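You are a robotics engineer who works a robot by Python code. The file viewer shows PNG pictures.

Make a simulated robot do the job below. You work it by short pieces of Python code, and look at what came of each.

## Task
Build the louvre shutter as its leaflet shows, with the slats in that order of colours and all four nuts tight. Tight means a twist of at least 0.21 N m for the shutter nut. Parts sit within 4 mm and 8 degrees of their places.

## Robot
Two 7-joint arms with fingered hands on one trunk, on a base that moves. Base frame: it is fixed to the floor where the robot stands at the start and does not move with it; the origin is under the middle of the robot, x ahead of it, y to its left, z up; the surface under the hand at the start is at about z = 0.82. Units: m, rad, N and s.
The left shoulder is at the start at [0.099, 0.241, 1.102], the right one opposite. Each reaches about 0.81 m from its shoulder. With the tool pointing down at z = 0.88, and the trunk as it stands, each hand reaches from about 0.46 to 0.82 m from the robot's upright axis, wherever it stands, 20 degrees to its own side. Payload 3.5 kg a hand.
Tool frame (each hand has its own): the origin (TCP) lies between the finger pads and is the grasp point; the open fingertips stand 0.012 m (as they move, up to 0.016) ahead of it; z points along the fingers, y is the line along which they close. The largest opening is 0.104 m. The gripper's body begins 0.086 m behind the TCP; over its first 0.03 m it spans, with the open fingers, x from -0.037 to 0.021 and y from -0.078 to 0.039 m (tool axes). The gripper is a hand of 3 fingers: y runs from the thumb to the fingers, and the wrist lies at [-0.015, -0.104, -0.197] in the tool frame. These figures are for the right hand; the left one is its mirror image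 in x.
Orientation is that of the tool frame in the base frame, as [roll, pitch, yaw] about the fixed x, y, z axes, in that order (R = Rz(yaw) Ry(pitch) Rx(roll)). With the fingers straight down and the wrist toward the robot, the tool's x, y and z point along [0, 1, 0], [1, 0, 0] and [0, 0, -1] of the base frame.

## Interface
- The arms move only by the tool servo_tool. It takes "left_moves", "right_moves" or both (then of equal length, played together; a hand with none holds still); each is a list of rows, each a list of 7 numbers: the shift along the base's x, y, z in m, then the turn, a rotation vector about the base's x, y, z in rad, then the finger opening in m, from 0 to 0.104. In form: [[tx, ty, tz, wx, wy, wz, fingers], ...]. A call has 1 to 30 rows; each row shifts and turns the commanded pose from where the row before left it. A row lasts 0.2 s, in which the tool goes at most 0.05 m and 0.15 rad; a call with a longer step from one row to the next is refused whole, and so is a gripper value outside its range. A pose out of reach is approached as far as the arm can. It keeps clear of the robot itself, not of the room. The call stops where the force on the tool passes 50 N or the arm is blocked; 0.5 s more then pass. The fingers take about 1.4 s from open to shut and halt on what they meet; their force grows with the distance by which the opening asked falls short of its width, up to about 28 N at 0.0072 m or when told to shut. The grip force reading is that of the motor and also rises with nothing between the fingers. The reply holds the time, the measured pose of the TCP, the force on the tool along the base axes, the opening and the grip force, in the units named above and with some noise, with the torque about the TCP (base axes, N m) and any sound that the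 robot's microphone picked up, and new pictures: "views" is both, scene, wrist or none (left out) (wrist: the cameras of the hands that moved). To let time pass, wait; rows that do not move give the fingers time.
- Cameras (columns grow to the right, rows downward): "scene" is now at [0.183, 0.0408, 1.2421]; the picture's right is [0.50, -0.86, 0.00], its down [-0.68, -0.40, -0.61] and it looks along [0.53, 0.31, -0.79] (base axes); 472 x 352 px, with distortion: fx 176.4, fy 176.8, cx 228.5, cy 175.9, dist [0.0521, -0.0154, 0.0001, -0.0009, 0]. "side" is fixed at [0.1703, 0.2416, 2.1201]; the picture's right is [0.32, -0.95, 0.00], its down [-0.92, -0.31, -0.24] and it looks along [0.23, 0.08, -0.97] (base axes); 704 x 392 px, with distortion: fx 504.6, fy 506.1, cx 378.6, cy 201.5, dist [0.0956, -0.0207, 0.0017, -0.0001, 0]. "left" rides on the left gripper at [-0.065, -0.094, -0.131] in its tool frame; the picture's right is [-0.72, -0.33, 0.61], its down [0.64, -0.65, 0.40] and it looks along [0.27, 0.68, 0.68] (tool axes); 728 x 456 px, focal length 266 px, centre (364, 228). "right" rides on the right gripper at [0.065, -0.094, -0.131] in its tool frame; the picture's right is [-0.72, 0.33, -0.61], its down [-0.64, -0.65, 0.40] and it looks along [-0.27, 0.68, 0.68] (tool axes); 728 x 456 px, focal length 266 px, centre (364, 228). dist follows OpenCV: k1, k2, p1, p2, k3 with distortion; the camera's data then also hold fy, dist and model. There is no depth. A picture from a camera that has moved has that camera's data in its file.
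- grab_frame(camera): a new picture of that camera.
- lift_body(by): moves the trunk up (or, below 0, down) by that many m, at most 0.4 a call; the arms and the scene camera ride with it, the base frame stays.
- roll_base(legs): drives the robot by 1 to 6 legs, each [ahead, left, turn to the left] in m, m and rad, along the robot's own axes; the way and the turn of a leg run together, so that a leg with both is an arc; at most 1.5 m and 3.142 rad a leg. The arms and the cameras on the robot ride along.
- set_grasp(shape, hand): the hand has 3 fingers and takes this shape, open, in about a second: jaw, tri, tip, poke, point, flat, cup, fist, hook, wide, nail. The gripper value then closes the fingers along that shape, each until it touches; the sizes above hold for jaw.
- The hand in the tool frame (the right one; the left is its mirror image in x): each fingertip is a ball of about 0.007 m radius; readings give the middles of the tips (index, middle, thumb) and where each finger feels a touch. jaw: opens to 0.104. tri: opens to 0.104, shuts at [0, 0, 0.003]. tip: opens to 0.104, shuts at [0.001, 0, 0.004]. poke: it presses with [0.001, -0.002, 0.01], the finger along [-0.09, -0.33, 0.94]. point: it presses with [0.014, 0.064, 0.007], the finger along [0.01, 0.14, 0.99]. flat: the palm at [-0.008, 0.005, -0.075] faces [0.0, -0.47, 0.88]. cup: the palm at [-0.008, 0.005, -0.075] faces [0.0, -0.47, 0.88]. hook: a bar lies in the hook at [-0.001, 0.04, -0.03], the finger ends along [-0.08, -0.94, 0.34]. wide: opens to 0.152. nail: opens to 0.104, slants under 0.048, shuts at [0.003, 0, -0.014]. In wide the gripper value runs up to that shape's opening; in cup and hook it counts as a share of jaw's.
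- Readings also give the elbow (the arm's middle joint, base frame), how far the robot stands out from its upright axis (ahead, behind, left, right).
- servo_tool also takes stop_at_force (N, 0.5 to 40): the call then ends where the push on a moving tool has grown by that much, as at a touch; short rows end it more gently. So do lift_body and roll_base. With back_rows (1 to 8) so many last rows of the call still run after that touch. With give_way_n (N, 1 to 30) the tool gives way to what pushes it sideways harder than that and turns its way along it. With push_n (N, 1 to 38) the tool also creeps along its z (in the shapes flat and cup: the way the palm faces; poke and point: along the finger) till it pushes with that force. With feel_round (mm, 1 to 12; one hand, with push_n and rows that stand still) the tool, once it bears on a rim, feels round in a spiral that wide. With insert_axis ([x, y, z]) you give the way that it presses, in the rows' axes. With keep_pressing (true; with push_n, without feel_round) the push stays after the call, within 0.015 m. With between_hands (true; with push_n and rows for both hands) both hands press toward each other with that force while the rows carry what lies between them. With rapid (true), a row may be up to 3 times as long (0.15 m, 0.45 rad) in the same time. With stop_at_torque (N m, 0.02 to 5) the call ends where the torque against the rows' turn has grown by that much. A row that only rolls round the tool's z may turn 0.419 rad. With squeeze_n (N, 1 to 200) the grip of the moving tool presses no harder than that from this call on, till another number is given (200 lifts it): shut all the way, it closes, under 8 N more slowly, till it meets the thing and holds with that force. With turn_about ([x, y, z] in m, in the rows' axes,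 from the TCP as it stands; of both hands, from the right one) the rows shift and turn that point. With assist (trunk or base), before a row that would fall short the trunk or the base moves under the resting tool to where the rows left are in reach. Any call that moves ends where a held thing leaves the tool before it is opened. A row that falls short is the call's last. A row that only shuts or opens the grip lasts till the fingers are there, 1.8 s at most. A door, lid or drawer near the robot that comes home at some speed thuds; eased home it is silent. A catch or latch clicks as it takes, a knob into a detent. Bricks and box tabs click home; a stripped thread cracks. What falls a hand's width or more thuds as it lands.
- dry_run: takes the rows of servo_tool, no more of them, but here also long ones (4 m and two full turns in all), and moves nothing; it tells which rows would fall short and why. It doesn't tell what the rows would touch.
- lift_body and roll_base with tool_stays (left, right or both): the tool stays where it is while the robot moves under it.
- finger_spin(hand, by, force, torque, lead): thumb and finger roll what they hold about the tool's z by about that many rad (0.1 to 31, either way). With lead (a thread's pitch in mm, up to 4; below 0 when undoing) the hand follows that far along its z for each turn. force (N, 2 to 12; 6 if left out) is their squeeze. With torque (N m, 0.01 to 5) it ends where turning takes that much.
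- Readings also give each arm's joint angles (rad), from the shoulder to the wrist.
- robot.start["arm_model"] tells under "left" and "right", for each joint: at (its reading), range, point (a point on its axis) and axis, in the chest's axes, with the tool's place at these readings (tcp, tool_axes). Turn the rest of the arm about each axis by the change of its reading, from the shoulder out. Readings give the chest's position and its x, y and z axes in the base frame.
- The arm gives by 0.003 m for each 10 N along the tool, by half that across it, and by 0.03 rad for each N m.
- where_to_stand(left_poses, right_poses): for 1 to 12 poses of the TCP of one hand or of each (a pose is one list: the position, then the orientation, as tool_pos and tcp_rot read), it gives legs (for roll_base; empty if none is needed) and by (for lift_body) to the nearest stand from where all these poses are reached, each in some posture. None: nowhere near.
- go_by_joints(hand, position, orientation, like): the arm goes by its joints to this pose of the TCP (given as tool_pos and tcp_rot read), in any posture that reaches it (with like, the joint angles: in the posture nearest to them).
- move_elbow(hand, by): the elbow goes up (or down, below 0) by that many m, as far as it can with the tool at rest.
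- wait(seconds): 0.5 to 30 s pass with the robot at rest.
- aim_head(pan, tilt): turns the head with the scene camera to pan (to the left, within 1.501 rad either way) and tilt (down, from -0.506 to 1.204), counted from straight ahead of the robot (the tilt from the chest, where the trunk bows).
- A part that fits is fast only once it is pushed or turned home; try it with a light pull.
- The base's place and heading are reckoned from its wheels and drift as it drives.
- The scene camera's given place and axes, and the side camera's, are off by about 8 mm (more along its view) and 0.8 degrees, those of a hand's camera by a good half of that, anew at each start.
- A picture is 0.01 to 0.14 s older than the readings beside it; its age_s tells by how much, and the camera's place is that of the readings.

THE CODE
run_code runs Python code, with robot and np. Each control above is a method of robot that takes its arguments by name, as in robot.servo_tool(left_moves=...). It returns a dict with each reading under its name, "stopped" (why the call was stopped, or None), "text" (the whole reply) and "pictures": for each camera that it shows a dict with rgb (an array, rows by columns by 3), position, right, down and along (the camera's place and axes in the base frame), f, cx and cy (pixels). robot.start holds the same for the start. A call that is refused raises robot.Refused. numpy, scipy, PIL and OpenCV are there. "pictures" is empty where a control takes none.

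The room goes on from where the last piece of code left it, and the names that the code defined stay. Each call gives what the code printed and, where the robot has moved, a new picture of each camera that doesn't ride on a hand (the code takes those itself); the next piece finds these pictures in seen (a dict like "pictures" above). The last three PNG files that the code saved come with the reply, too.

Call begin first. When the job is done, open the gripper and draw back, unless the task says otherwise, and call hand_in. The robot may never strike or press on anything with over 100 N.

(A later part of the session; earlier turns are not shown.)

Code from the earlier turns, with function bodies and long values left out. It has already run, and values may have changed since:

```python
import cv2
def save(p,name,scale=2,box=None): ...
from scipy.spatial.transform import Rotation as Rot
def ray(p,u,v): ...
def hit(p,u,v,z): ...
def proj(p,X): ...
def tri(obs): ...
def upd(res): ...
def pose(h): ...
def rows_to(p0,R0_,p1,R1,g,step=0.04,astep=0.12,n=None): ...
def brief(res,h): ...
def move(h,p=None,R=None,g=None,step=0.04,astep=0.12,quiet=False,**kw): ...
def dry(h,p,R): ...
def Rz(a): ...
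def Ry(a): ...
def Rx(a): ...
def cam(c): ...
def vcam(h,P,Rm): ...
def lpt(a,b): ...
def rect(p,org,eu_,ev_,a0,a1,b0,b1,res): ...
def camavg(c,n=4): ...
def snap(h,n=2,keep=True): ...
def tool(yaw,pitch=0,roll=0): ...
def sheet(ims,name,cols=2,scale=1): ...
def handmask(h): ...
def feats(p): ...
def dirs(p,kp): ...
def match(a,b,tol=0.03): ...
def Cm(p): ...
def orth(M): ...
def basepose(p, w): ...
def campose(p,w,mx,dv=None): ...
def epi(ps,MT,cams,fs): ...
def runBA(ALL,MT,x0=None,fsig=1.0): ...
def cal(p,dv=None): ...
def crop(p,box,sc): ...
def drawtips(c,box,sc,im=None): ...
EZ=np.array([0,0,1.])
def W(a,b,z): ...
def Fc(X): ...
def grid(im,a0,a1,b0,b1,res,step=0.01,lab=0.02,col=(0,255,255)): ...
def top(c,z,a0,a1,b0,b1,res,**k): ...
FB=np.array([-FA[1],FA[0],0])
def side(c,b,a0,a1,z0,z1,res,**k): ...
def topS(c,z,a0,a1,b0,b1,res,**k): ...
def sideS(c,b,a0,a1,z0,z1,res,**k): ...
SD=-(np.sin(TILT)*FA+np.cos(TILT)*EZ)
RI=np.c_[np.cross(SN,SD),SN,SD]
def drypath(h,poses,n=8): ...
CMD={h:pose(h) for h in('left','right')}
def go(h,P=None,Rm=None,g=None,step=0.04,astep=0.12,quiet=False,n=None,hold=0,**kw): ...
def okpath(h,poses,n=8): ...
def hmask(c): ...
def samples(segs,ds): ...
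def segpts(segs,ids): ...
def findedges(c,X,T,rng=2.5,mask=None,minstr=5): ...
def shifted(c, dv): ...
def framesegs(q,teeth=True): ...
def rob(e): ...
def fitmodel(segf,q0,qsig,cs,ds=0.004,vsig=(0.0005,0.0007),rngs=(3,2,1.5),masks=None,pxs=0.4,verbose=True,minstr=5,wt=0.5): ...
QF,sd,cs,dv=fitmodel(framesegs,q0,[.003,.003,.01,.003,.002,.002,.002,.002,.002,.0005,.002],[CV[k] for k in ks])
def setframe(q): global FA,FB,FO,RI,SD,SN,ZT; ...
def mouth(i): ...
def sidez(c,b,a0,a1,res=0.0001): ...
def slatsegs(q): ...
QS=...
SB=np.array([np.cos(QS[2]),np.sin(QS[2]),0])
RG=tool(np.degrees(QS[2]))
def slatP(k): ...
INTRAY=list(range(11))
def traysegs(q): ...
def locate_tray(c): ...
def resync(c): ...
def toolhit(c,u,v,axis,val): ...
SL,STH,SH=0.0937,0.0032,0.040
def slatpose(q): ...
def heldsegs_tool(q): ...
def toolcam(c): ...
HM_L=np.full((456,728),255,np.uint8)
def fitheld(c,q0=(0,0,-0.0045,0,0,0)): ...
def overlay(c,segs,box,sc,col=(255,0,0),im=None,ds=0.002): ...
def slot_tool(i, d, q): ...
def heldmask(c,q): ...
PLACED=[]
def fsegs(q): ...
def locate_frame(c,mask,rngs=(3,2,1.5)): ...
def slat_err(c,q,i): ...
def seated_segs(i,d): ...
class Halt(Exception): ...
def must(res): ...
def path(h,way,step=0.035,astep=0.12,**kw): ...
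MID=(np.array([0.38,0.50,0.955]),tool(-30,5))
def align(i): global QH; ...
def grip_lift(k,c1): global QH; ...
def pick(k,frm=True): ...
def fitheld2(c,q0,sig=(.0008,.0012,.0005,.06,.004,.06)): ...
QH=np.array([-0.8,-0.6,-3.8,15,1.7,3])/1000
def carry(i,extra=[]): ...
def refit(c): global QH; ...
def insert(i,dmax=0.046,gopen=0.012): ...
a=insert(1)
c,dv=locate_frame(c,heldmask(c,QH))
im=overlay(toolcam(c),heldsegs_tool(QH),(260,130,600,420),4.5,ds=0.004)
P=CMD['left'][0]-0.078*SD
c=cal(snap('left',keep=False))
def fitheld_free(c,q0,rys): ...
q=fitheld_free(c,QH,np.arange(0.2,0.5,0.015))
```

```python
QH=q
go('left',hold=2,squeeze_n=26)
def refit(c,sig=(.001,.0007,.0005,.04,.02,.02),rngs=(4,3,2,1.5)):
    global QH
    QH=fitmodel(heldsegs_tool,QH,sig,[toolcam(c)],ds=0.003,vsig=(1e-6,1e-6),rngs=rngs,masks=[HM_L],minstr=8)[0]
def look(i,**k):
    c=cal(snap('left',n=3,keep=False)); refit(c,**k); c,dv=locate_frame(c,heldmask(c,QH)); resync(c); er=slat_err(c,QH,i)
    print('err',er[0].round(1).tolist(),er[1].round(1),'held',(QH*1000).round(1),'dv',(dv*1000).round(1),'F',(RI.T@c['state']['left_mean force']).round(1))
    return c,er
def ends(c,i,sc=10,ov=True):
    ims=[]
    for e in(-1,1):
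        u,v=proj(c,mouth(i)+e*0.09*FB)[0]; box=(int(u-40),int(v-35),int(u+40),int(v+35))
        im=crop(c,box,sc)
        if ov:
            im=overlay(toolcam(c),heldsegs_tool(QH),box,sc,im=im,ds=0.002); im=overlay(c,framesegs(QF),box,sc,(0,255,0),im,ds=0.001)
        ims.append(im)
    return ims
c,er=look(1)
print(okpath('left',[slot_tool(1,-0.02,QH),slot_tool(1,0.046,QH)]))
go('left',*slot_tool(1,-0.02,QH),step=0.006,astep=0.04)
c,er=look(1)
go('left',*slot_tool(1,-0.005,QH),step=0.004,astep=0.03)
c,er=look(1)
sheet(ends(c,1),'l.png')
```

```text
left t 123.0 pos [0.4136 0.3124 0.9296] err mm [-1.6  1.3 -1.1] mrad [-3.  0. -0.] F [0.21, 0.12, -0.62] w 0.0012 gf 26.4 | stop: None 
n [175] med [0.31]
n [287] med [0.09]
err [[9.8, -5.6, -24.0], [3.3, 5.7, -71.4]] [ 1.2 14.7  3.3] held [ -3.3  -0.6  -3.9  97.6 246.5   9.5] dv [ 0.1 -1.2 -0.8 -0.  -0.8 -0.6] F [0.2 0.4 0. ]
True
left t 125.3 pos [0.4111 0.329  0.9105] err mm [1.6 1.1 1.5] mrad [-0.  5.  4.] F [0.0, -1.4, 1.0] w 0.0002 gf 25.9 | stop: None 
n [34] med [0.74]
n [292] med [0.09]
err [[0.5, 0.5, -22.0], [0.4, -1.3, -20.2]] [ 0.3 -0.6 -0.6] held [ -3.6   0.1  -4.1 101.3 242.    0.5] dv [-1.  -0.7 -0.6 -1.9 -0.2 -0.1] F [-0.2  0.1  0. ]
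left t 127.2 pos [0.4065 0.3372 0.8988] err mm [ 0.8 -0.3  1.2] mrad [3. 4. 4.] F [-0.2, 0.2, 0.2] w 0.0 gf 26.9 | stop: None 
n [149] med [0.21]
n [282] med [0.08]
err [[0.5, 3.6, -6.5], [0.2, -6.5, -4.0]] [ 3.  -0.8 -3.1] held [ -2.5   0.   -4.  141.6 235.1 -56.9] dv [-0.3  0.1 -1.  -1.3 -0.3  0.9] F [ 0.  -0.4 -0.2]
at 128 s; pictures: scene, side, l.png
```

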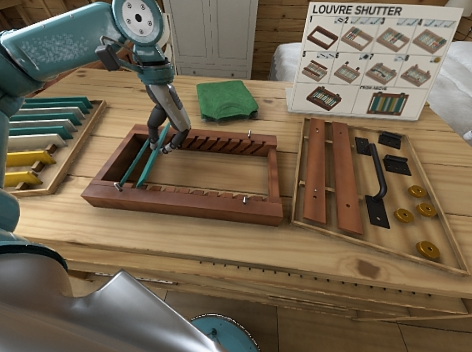

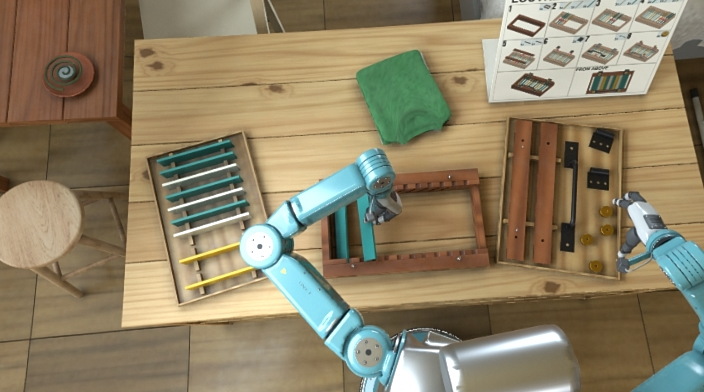

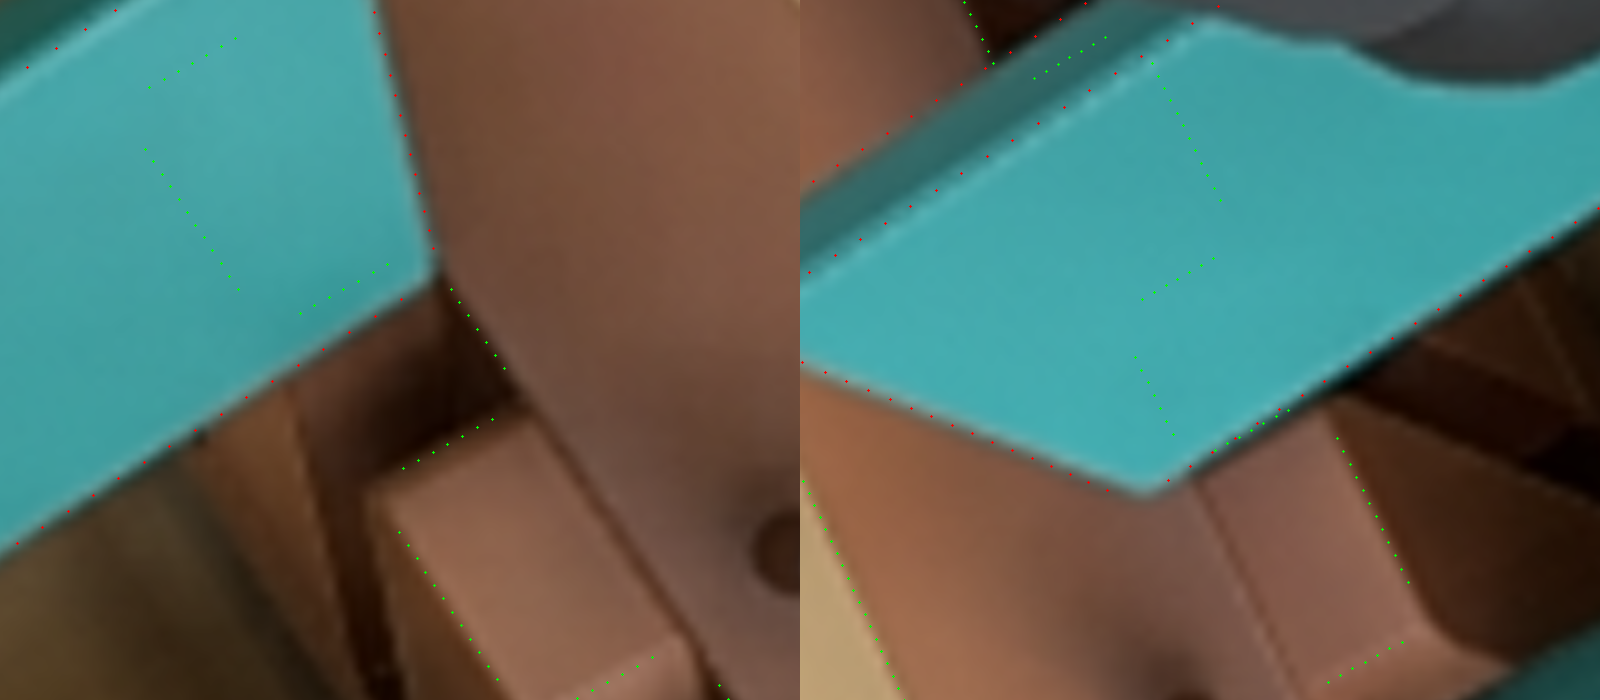

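```python
go('left',CMD['left'][0]-0.008*SD,quiet=True)
for j in range(7):
    c=cal(snap('left',n=1,keep=False)); refit(c,rngs=(8,5,3,2,1.5)); s=c['state']
    print(s['t'],(QH*1000).round(1),s['left_finger_force'],s['left_gripper_width'],s['left_touch'])
    if j>=3: upd(robot.wait(seconds=1.5))
```

```text
n [190] med [0.21]
128.8 [ -2.3   0.   -3.9 139.5 264.8 -66.5] 26.1 0.0 [[-0.0057, 0.004, 0.0041], [0.0111, 0.0015, 0.0041], [0.0005, -0.0039, 0.0035]]
n [192] med [0.19]
129.3 [ -2.6   0.1  -3.7 140.  269.1 -69.2] 25.9 0.0 [[-0.0055, 0.0029, 0.0034], [0.0109, 0.002, 0.0042], [0.0002, -0.0037, 0.0027]]
n [191] med [0.19]
129.8 [ -2.6  -0.   -3.6 137.  272.4 -62.3] 26.0 0.0 [[-0.0058, 0.0041, 0.0037], [0.011, 0.0026, 0.0035], [0.0005, -0.004, 0.0032]]
n [189] med [0.18]
130.3 [ -2.6   0.   -3.5 136.9 272.7 -62.4] 26.1 0.0 [[-0.0062, 0.0047, 0.0032], [0.011, 0.0026, 0.0038], [0.0006, -0.004, 0.0032]]
n [191] med [0.18]
132.4 [ -2.6   0.   -3.5 137.  272.9 -62.6] 26.5 0.0 [[-0.0056, 0.0045, 0.0026], [0.0104, 0.002, 0.004], [0.0006, -0.0049, 0.003]]
n [187] med [0.19]
134.4 [ -2.6   0.   -3.5 136.9 272.9 -62.6] 26.0 0.0 [[-0.0062, 0.0032, 0.0031], [0.011, 0.002, 0.0047], [-0.0002, -0.0036, 0.0032]]
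n [187] med [0.19]
136.4 [ -2.3  -0.1  -3.5 132.6 274.7 -51.9] 25.7 0.0 [[-0.0052, 0.0024, 0.003], [0.011, 0.0016, 0.0034], [0.0015, -0.0042, 0.0029]]
at 138 s; pictures: scene, side
```

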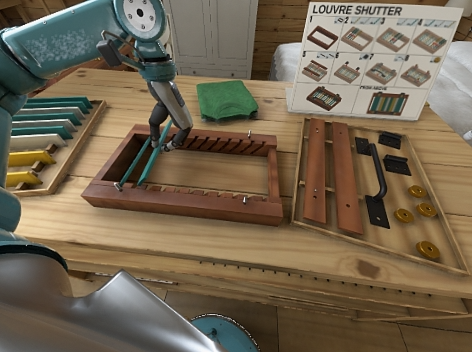

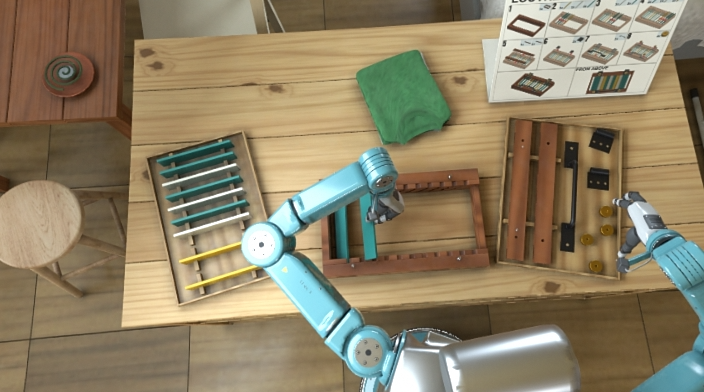

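```python
RG8=(8,5,3,2,1.5)
go('left',*slot_tool(1,-0.009,QH),step=0.004,astep=0.03,quiet=True)
c,er=look(1,rngs=RG8)
go('left',*slot_tool(1,-0.004,QH),step=0.003,astep=0.03,quiet=True)
c,er=look(1,rngs=RG8); ims=ends(c,1)
if np.abs(er[0][:,:2]).max()<1.2:
    go('left',*slot_tool(1,0.003,QH),step=0.002,stop_at_force=2.5,quiet=True)
    c,er=look(1); ims+=ends(c,1)
sheet(ims,'l.png')
```

```text
n [185] med [0.24]
n [304] med [0.08]
err [[0.7, 0.5, -7.1], [0.7, 0.7, -8.0]] [0.2 0.3 0. ] held [ -2.3  -0.   -3.4 134.4 274.6 -51.6] dv [-0.2 -0.1 -0.4 -1.1  0.1  0.1] F [0.2 0.2 0.3]
n [190] med [0.23]
n [305] med [0.08]
err [[0.1, -0.3, -3.4], [0.1, -0.0, -3.8]] [-0.3  0.1  0.1] held [ -2.3  -0.   -3.5 135.4 277.9 -55.3] dv [-0.1 -0.5 -0.5 -1.3 -0.3  0.9] F [-0.2  0.2  0.1]
n [190] med [0.2]
n [295] med [0.06]
err [[0.0, 0.2, 2.1], [0.0, -0.7, 2.6]] [ 0.2 -0.2 -0.3] held [ -2.3  -0.   -3.5 136.5 276.5 -57.5] dv [ 0.6 -0.1 -0.2  0.1 -0.2  0.3] F [-0.2  0.   0.4]
at 142 s; pictures: scene, side, l.png
```

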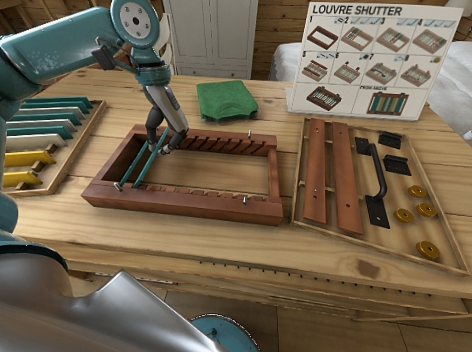

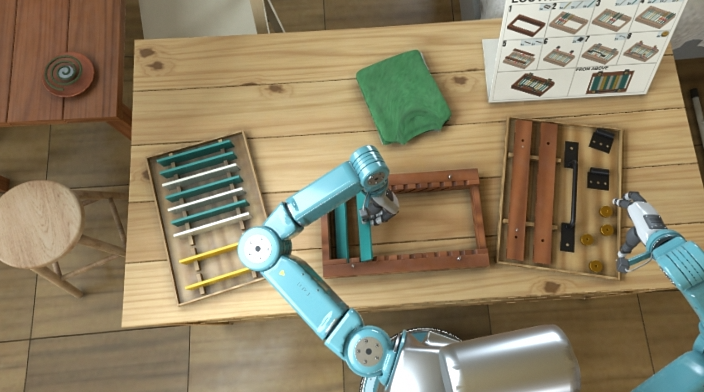

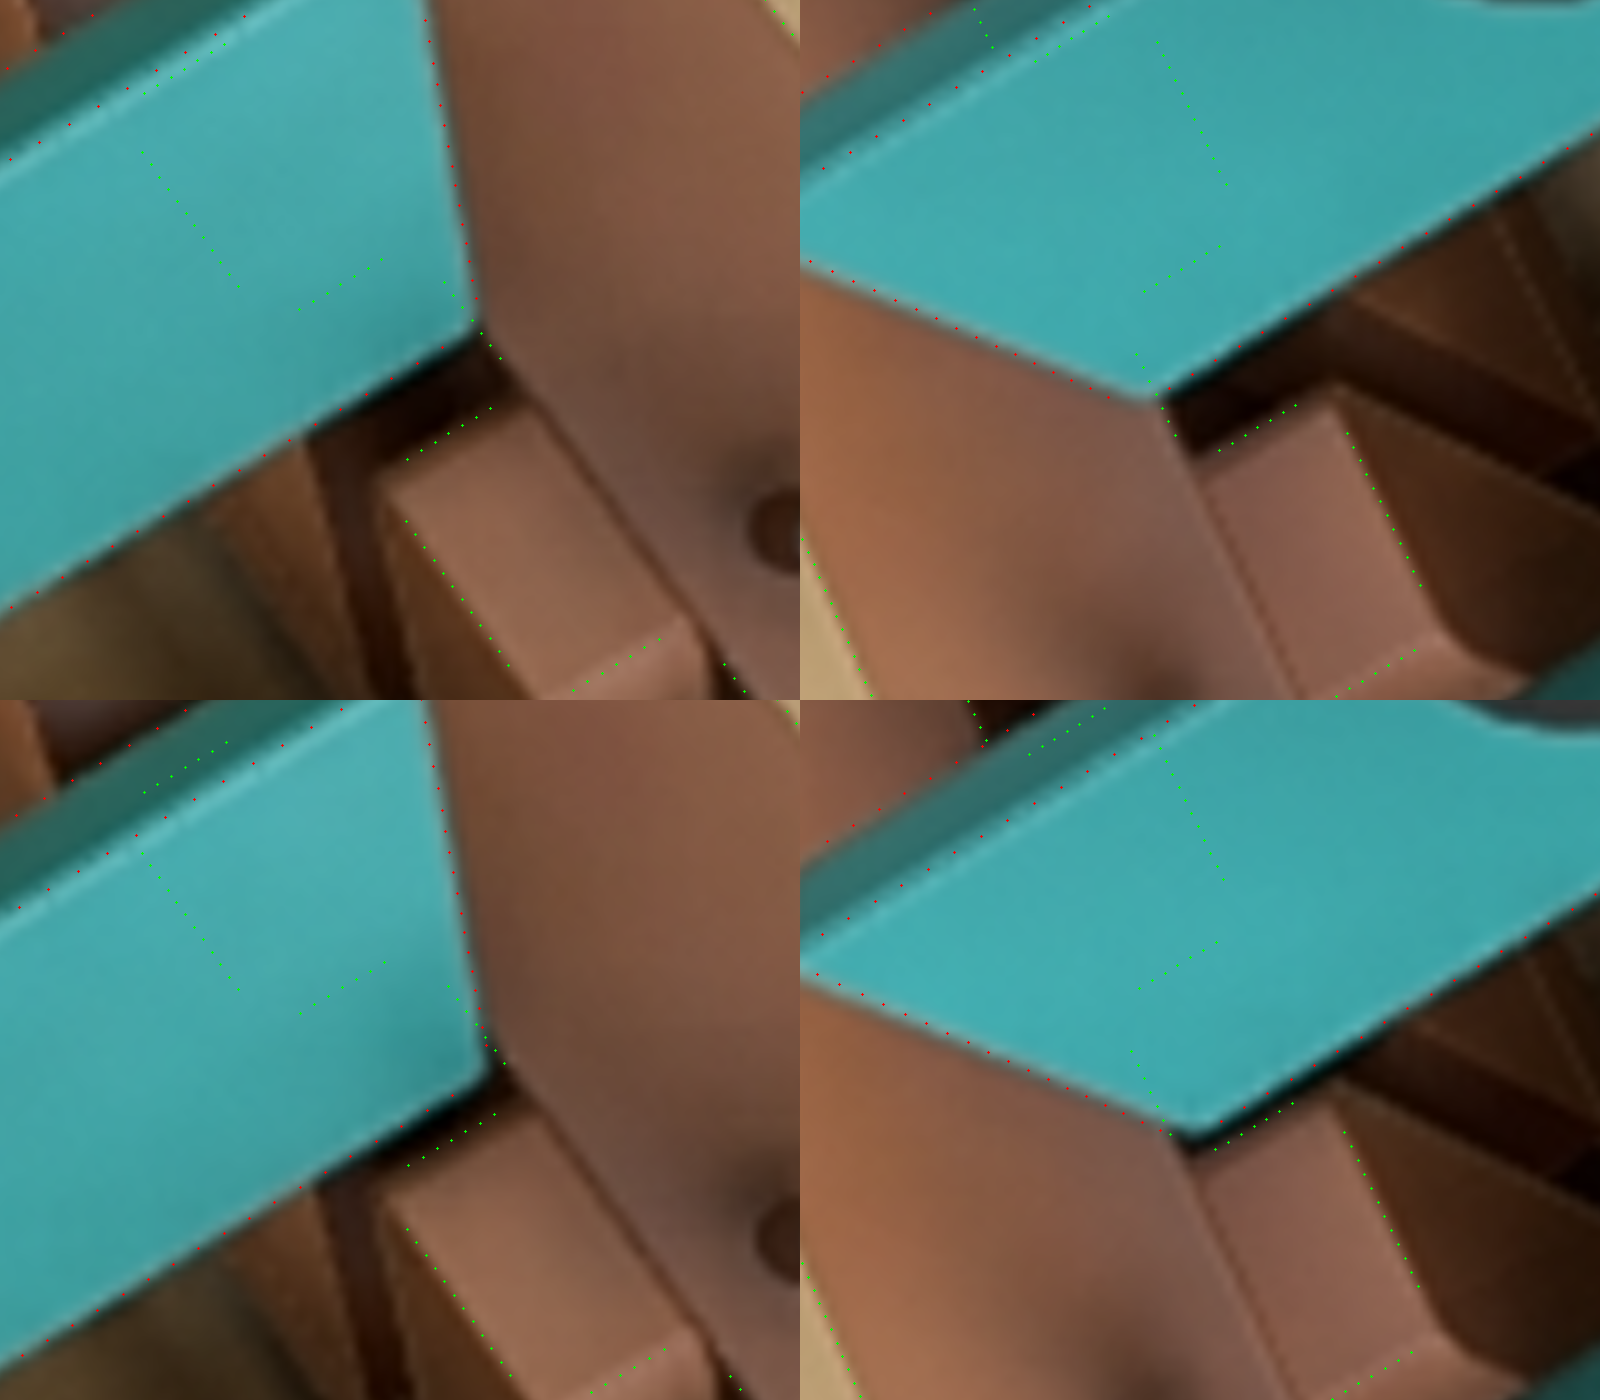

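```python
def longsegs(q):
    o,Rm=slatpose(q); f=lambda x,y,z:o+Rm@np.array([x,y,z])
    return [(f(-.08,STH,0),f(.08,STH,0)),(f(-.08,-STH,0),f(.08,-STH,0))]
def pivot(c):
    def sg(z):
        q=QH.copy(); q[4]+=z[0]; q[2]+=z[1]; return longsegs(q)
    q,sd,cs,_=fitmodel(sg,[0,0],[.05,.001],[toolcam(c)],ds=0.003,vsig=(1e-6,1e-6),rngs=(4,3,2),masks=[HM_L],minstr=8,verbose=False)
    return q
def slide(i,depths):
    for d in depths:
        res=go('left',*slot_tool(i,d,QH),step=0.003,stop_at_force=3,quiet=True)
        c=cal(snap('left',keep=False)); pv=pivot(c); c,dv=locate_frame(c,heldmask(c,QH)); resync(c); er=slat_err(c,QH,i)
        print(d,'err',er[0].round(1).tolist(),'pivot',(pv*1000).round(1),'F',(RI.T@c['state']['left_mean force']).round(1),'dv',(dv[:3]*1000).round(1))
        if abs(pv[0])>0.03 or (res['stopped'] and er[0][:,2].mean()<42): save(crop(c,(210,130,600,420),4),'l.png',1); raise Halt('pivot or stop')
    return c
_fm=fitmodel
def locate_frame(c,mask,rngs=(3,2,1.5)):
    q,sd,cs,dv=fitmodel(fsegs,[0,0,0],[1e-6]*3,[c],ds=0.003,vsig=(0.001,0.0012),masks=[mask],rngs=rngs,verbose=False)
    return cs[0],dv[0]
def release(i,gopen=0.012):
    must(go('left',g=gopen,hold=2,quiet=True))
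    must(go('left',CMD['left'][0]-0.03*SD,step=0.008,stop_at_force=3,quiet=True))
    PLACED.append(i)
    c=cal(snap('left',keep=False)); c,dv=locate_frame(c,hmask(c)); resync(c); print('after',(dv*1000).round(1))
    return crop(c,(260,130,600,420),2.3)
c=slide(1,(0.009,0.018,0.03,0.0455))
save(release(1),'l.png',1.5)
```

```text
0.009 err [[-0.9, 0.1, 9.0], [-0.9, 0.1, 8.3]] pivot [-4.9 -0.3] F [ 0.  -0.8 -0.2] dv [ 0.1 -0.5 -0.9]
0.018 err [[0.2, -0.7, 17.7], [0.1, -0.1, 17.9]] pivot [4.2 1.2] F [ 0.3 -0.9 -0.1] dv [-0.5 -0.9 -0.7]
left t 147.2 pos [0.3977 0.3547 0.8756] err mm [ 1.6 -2.4  4.3] mrad [-1.  1. -2.] F [1.3, 0.1, -2.0] w 0.0 gf 26.2 | stop: stopped in row 5 (left hand): the force on the tool changed by as much as was asked; the commanded pose now lies on the row's line, as far along as the tool got 
0.03 err [[1.0, -0.0, 24.1], [1.0, 0.4, 24.3]] pivot [-12.1   1.1] F [0.7 1.3 1.2] dv [ 0.1 -0.5 -0.3]
Traceback (most recent call last):
  File "code43", line 27, in <module>
    c=slide(1,(0.009,0.018,0.03,0.0455))
  File "code43", line 15, in slide
    if abs(pv[0])>0.03 or (res['stopped'] and er[0][:,2].mean()<42): save(crop(c,(210,130,600,420),4),'l.png',1); raise Halt('pivot or stop')
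                                                                                                                  ^^^^^^^^^^^^^^^^^^^^^^^^^^^
Halt: pivot or stop
at 148 s; pictures: scene, side, l.png
```

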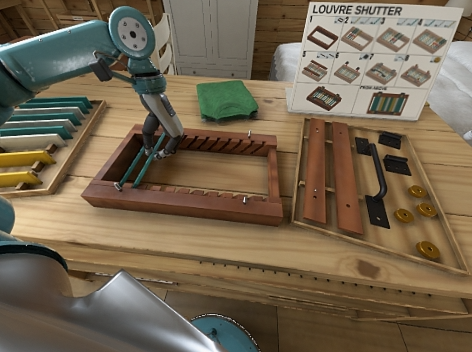

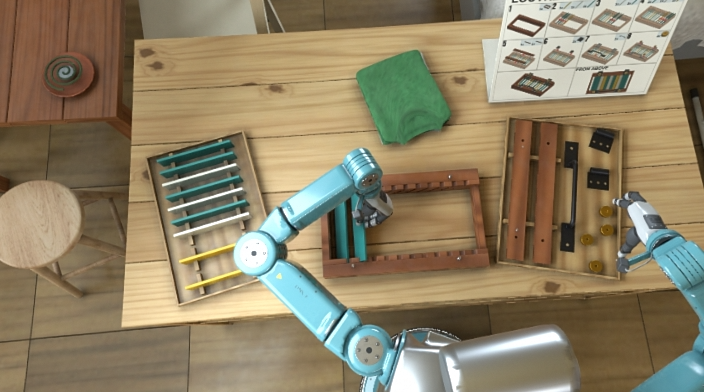

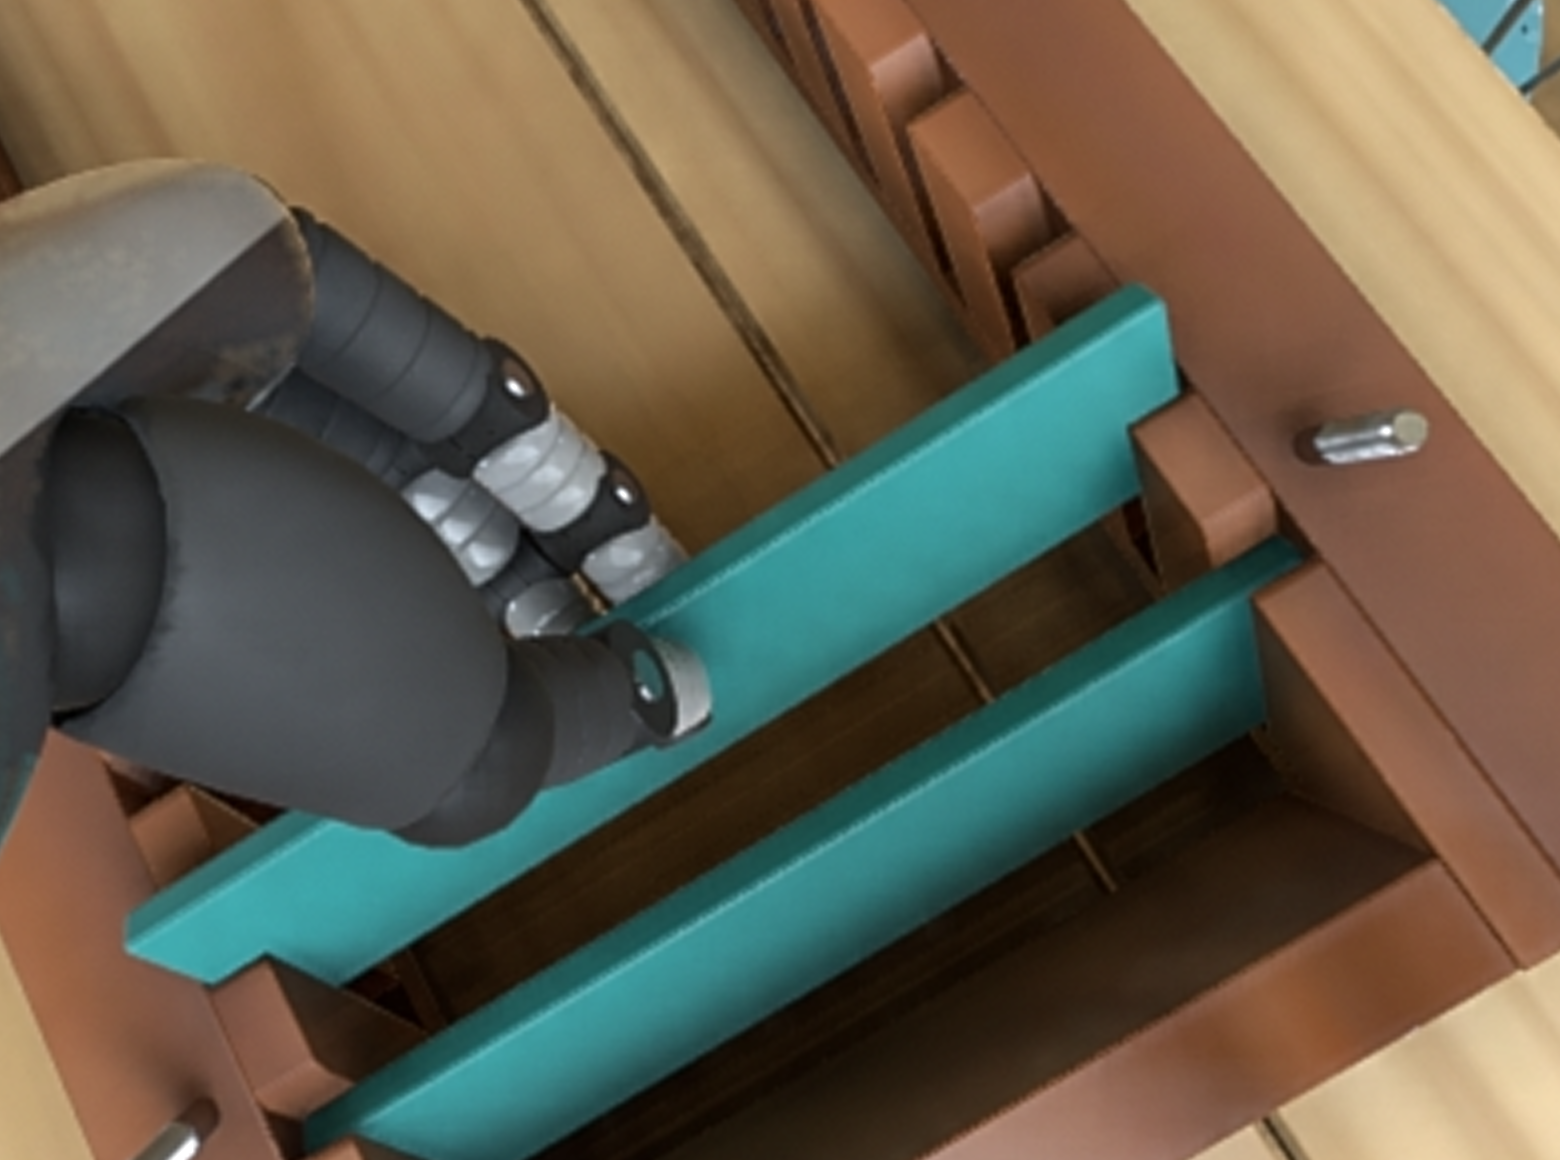

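```python
def slide(i,depths,f=4.5):
    for d in depths:
        res=go('left',*slot_tool(i,d,QH),step=0.003,stop_at_force=f,quiet=True)
        c=cal(snap('left',keep=False)); pv=pivot(c); c,dv=locate_frame(c,heldmask(c,QH)); resync(c); er=slat_err(c,QH,i)
        print(d,'err',er[0].round(1).tolist(),'pivot',(pv*1000).round(1),'F',(RI.T@c['state']['left_mean force']).round(1),'dv',(dv[:3]*1000).round(1))
        if abs(pv[0])>0.035 or (res['stopped'] and er[0][:,2].mean()<42): save(crop(c,(210,130,600,420),4),'l.png',1); raise Halt('pivot or stop')
    return c
c=slide(1,(0.034,0.0455))
save(release(1),'l.png',1.5)
```

```text
left t 149.1 pos [0.396  0.358  0.8711] err mm [ 0.9 -1.4  2.9] mrad [-1. -0. -0.] F [0.4, -1.0, -4.6] w 0.0 gf 26.3 | stop: stopped in row 4 (left hand): the force on the tool changed by as much as was asked; the commanded pose now lies on the row's line, as far along as the tool got 
0.034 err [[-0.1, 0.3, 30.6], [-0.1, 0.3, 30.7]] pivot [-10.4   0.7] F [0.5 4.2 1.8] dv [-0.2 -0.7 -0.2]
Traceback (most recent call last):
  File "code44", line 9, in <module>
    c=slide(1,(0.034,0.0455))
  File "code44", line 7, in slide
    if abs(pv[0])>0.035 or (res['stopped'] and er[0][:,2].mean()<42): save(crop(c,(210,130,600,420),4),'l.png',1); raise Halt('pivot or stop')
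                                                                                                                   ^^^^^^^^^^^^^^^^^^^^^^^^^^^
Halt: pivot or stop
at 150 s; pictures: scene, side, l.png
```

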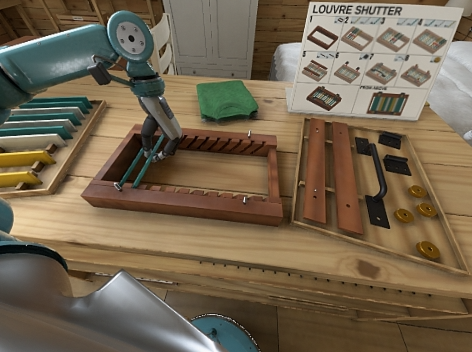

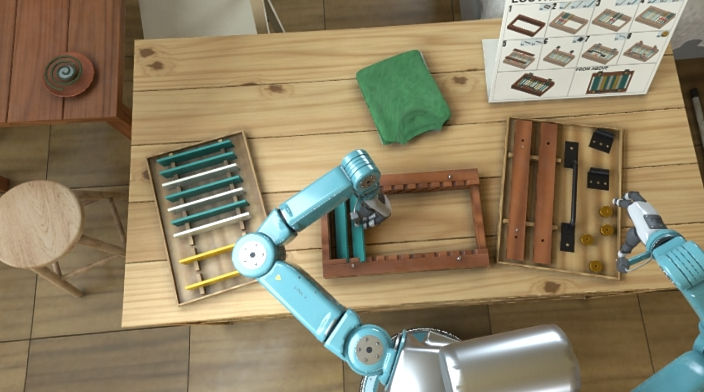

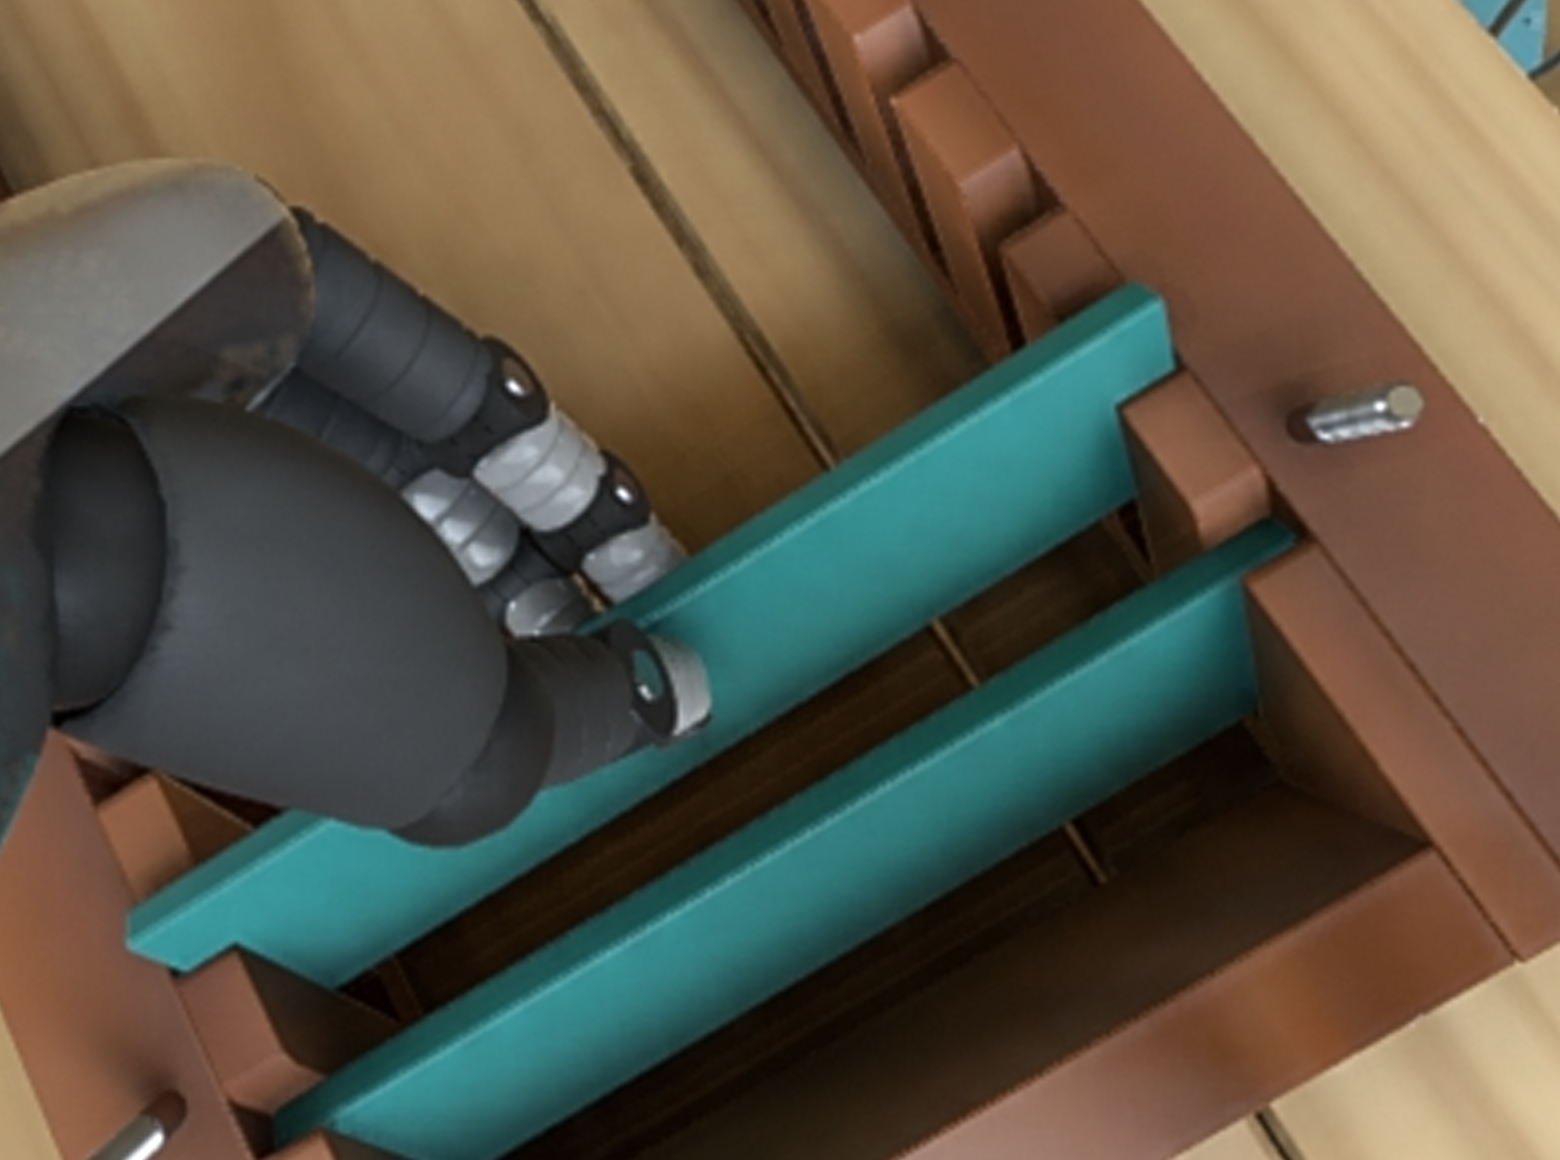

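```python
QH[1]-=0.0012
res=go('left',*slot_tool(1,0.031,QH),hold=2); print(RI.T@res['left_mean force'])
c=slide(1,(0.038,0.0455))
save(release(1),'l.png',1.5)
```

```text
left t 150.3 pos [0.396  0.358  0.8711] err mm [-0.2  1.3  1.2] mrad [-1. -0. -0.] F [1.05, -1.56, -4.18] w 0.0 gf 25.7 | stop: None 
[0.3638 4.1002 2.0162]
0.038 err [[-0.4, -0.4, 36.3], [-0.4, -0.8, 36.1]] pivot [ 1.3 -1.2] F [ 0.   0.7 -1.3] dv [-0.7  0.4 -0.8]
0.0455 err [[0.6, 0.1, 45.6], [0.6, -0.0, 45.6]] pivot [-6.3 -0.6] F [-0.9 -1.9 -1. ] dv [-0.4 -1.  -0. ]
after [ 0.4 -0.  -0.5 -1.  -0.2  0.4]
at 157 s; pictures: scene, side, l.png
```

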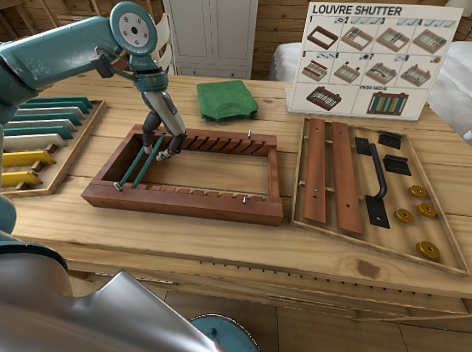

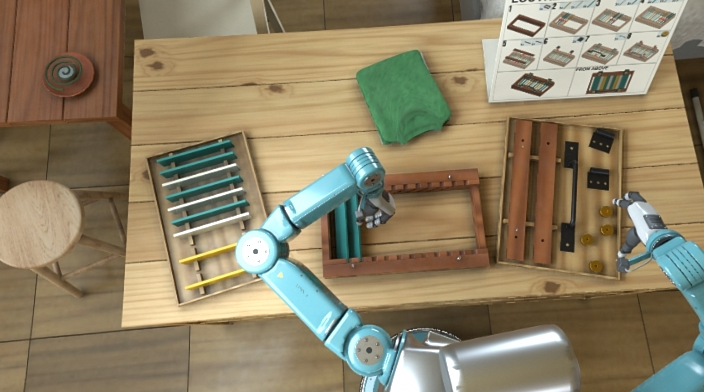

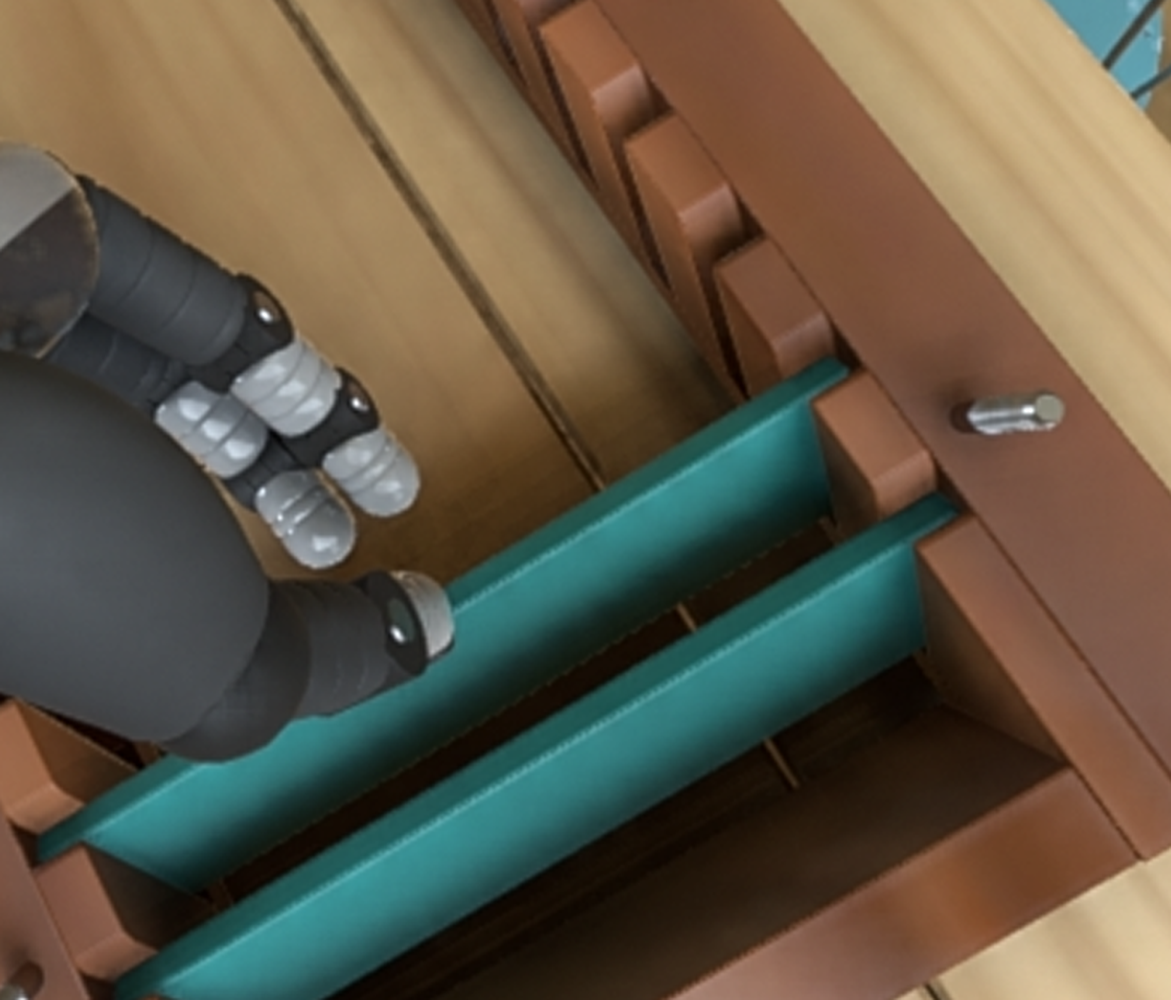

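```python
def fitmodel_q(*a,**k):
    k.setdefault('verbose',False); return _fm(*a,**k)
fitmodel=fitmodel_q
SQ=16
def grip_lift(k,c1):
    global QH
    q0=np.r_[c1['R'].T@(slatP(k)+QS[3]*EZ-c1['tcp']),Rot.from_matrix(c1['R'].T@RG).as_rotvec()]
    P=CMD['left'][0]; P=P+SB*((slatP(k)-P)@SB+0.0003)
    res=must(go('left',P,g=0.0,n=2,hold=3,squeeze_n=SQ,quiet=True)); print('grip',res['left_gripper_width'],res['left_finger_force'],res.get('left_touch'),res['left_mean force'])
    if sum(t is not None for t in res.get('left_touch',[]))<3: raise Halt('no grip')
    must(go('left',np.r_[P[:2],0.885],RG,step=0.006,quiet=True))
    INTRAY.remove(k)
    q0[1]=-0.0006;q0[3]=0.015;q0[5]=0.003
    QH=q0; print('q0',(q0*1000).round(1))
    must(go('left',slatP(k)+0.915*EZ,RG,step=0.015,quiet=True))
def slide(i,depths,f=4.5):
    for d in depths:
        for tr in range(3):
            res=go('left',*slot_tool(i,d,QH),step=0.003,stop_at_force=f,quiet=True)
            c=cal(snap('left',keep=False)); pv=pivot(c); c,dv=locate_frame(c,heldmask(c,QH)); resync(c); er=slat_err(c,QH,i); F=RI.T@c['state']['left_mean force']
            print(d,'err',er[0].round(1).tolist(),'pivot',(pv*1000).round(1),'F',F.round(1),'dv',(dv[:3]*1000).round(1))
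            if abs(pv[0])>0.035: save(crop(c,(210,130,600,420),4),'l.png',1); raise Halt('pivot')
            if abs(F[1])>1 and er[0][:,2].min()>7: QH[1]-=np.clip(F[1]*0.0002+er[0][:,1].mean()*0.001,-0.001,0.001)
            if not res['stopped'] or er[0][:,2].mean()>min(43,d*1000-2): break
            if F[2]<-2: save(crop(c,(210,130,600,420),4),'l.png',1); raise Halt('blocked')
    return c
def enter(i):
    go('left',*slot_tool(i,-0.009,QH),step=0.005,astep=0.03,quiet=True)
    c,er=look(i,rngs=RG8,sig=(.0006,.0007,.0004,.04,.005,.02))
    for d in (-0.004,-0.007,-0.004,-0.007,-0.004):
        go('left',*slot_tool(i,d,QH),step=0.003,astep=0.03,quiet=True)
        c,er=look(i,rngs=RG8,sig=(.0006,.0007,.0004,.04,.005,.02))
        if d==-0.004 and np.abs(er[0][:,:2]).max()<1.2: break
    else: raise Halt('no align')
    must(go('left',*slot_tool(i,0.003,QH),step=0.002,stop_at_force=3,quiet=True))
    q_=QH.copy(); c,er=look(i,sig=(.0006,.0007,.0004,.04,.01,.02))
    ims=ends(c,i,5)
    if abs(QH[4]-q_[4])>0.018 or np.abs(er[0][:,:2]).max()>1.8: sheet(ims,'l.png',2,2); raise Halt('caught?')
    return ims
def place(i,dlist=(0.010,0.02,0.033,0.0455)):
    ims=enter(i); slide(i,dlist); a=release(i)
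    return [np.hstack(ims),a]
pick(6); carry(2,[(slatP(6)+0.945*EZ,RG)]); b=align(2); save(b,'b.png',1.5)
sheet([b]+place(2),'l.png',2)
```

```text
tray [ 1.1  0.9 -0.8  0.5  0.4  0.2] (array([ 1.4,  1. , -0.1]), array([-3.4,  3.6, -0.4])) 0.0104 [0.0123, 0.0125, -0.0127]
grip 0.0039 16.3 [[-0.0061, 0.0035, 0.0036], [0.0105, 0.0025, 0.0042], [-0.0001, -0.0039, 0.0016]] [0.39, 0.6, 0.57]
q0 [-0.4 -0.6 -2.9 15.   3.   3. ]
held [ -1.3  -0.3  -3.9  60.6   8.4 -13.6]
frame [ 0.7 -0.6  0.1 -0.3 -1.3  0.5] (array([ 0.2, -0.3, -1.7]), array([ 3.4, -5.9, -1.2])) err [[-0.4, 1.7, -16.0], [-0.5, -2.1, -18.2]] [ 2.7  0.6 -1.2] [1.944, 1.056, -1.333, 2.11, 1.752, -1.848, -0.091]
err [[0.4, -0.3, -9.8], [0.4, -0.0, -9.8]] [ 0.3 -0.   0.1] held [ -1.3  -0.3  -4.2  63.4  11.2 -14.8] dv [ 0.5 -0.1 -0.3 -0.5 -1.4  0.5] F [0.1 0.7 0.3]
err [[0.0, -0.1, -4.5], [0.0, -0.1, -4.7]] [-0.2  0.1  0. ] held [ -1.4  -0.3  -4.2  63.9  11.9 -15.3] dv [ 0.  -0.4 -0.3 -0.4 -1.6 -0.1] F [-0.2 -0.   0.2]
err [[-0.4, -0.5, 3.5], [-0.5, -0.8, 2.4]] [ 1.8  0.3 -0.1] held [ -1.4  -0.1  -4.2  97.6  16.3 -17.3] dv [-0.2 -0.7  0.1 -0.9 -2.  -0.8] F [ 0.2 -0.6  0.2]
0.01 err [[0.0, -0.3, 10.0], [0.0, -1.2, 10.9]] pivot [2.1 0.1] F [-0.1 -0.3 -0. ] dv [ 0.4 -0.9 -0.1]
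0.02 err [[0.6, -0.1, 19.8], [0.6, -0.0, 19.7]] pivot [-4.4 -0.2] F [ 0.2 -0.2 -0.4] dv [-0.2 -0.2  0.6]
0.033 err [[0.3, 0.7, 33.1], [0.3, 0.7, 33.0]] pivot [-2.4 -0. ] F [-0.1 -0.9 -0.4] dv [ 0.1 -0.7 -0.4]
0.0455 err [[-0.6, -0.6, 45.6], [-0.6, -0.2, 45.7]] pivot [4.9 0. ] F [-0.1  1.5 -0.1] dv [-0.4 -0.7 -0.8]
after [ 0.1 -0.4 -0.7 -0.5 -0.9  0.6]
at 192 s; pictures: scene, side, b.png, l.png
```

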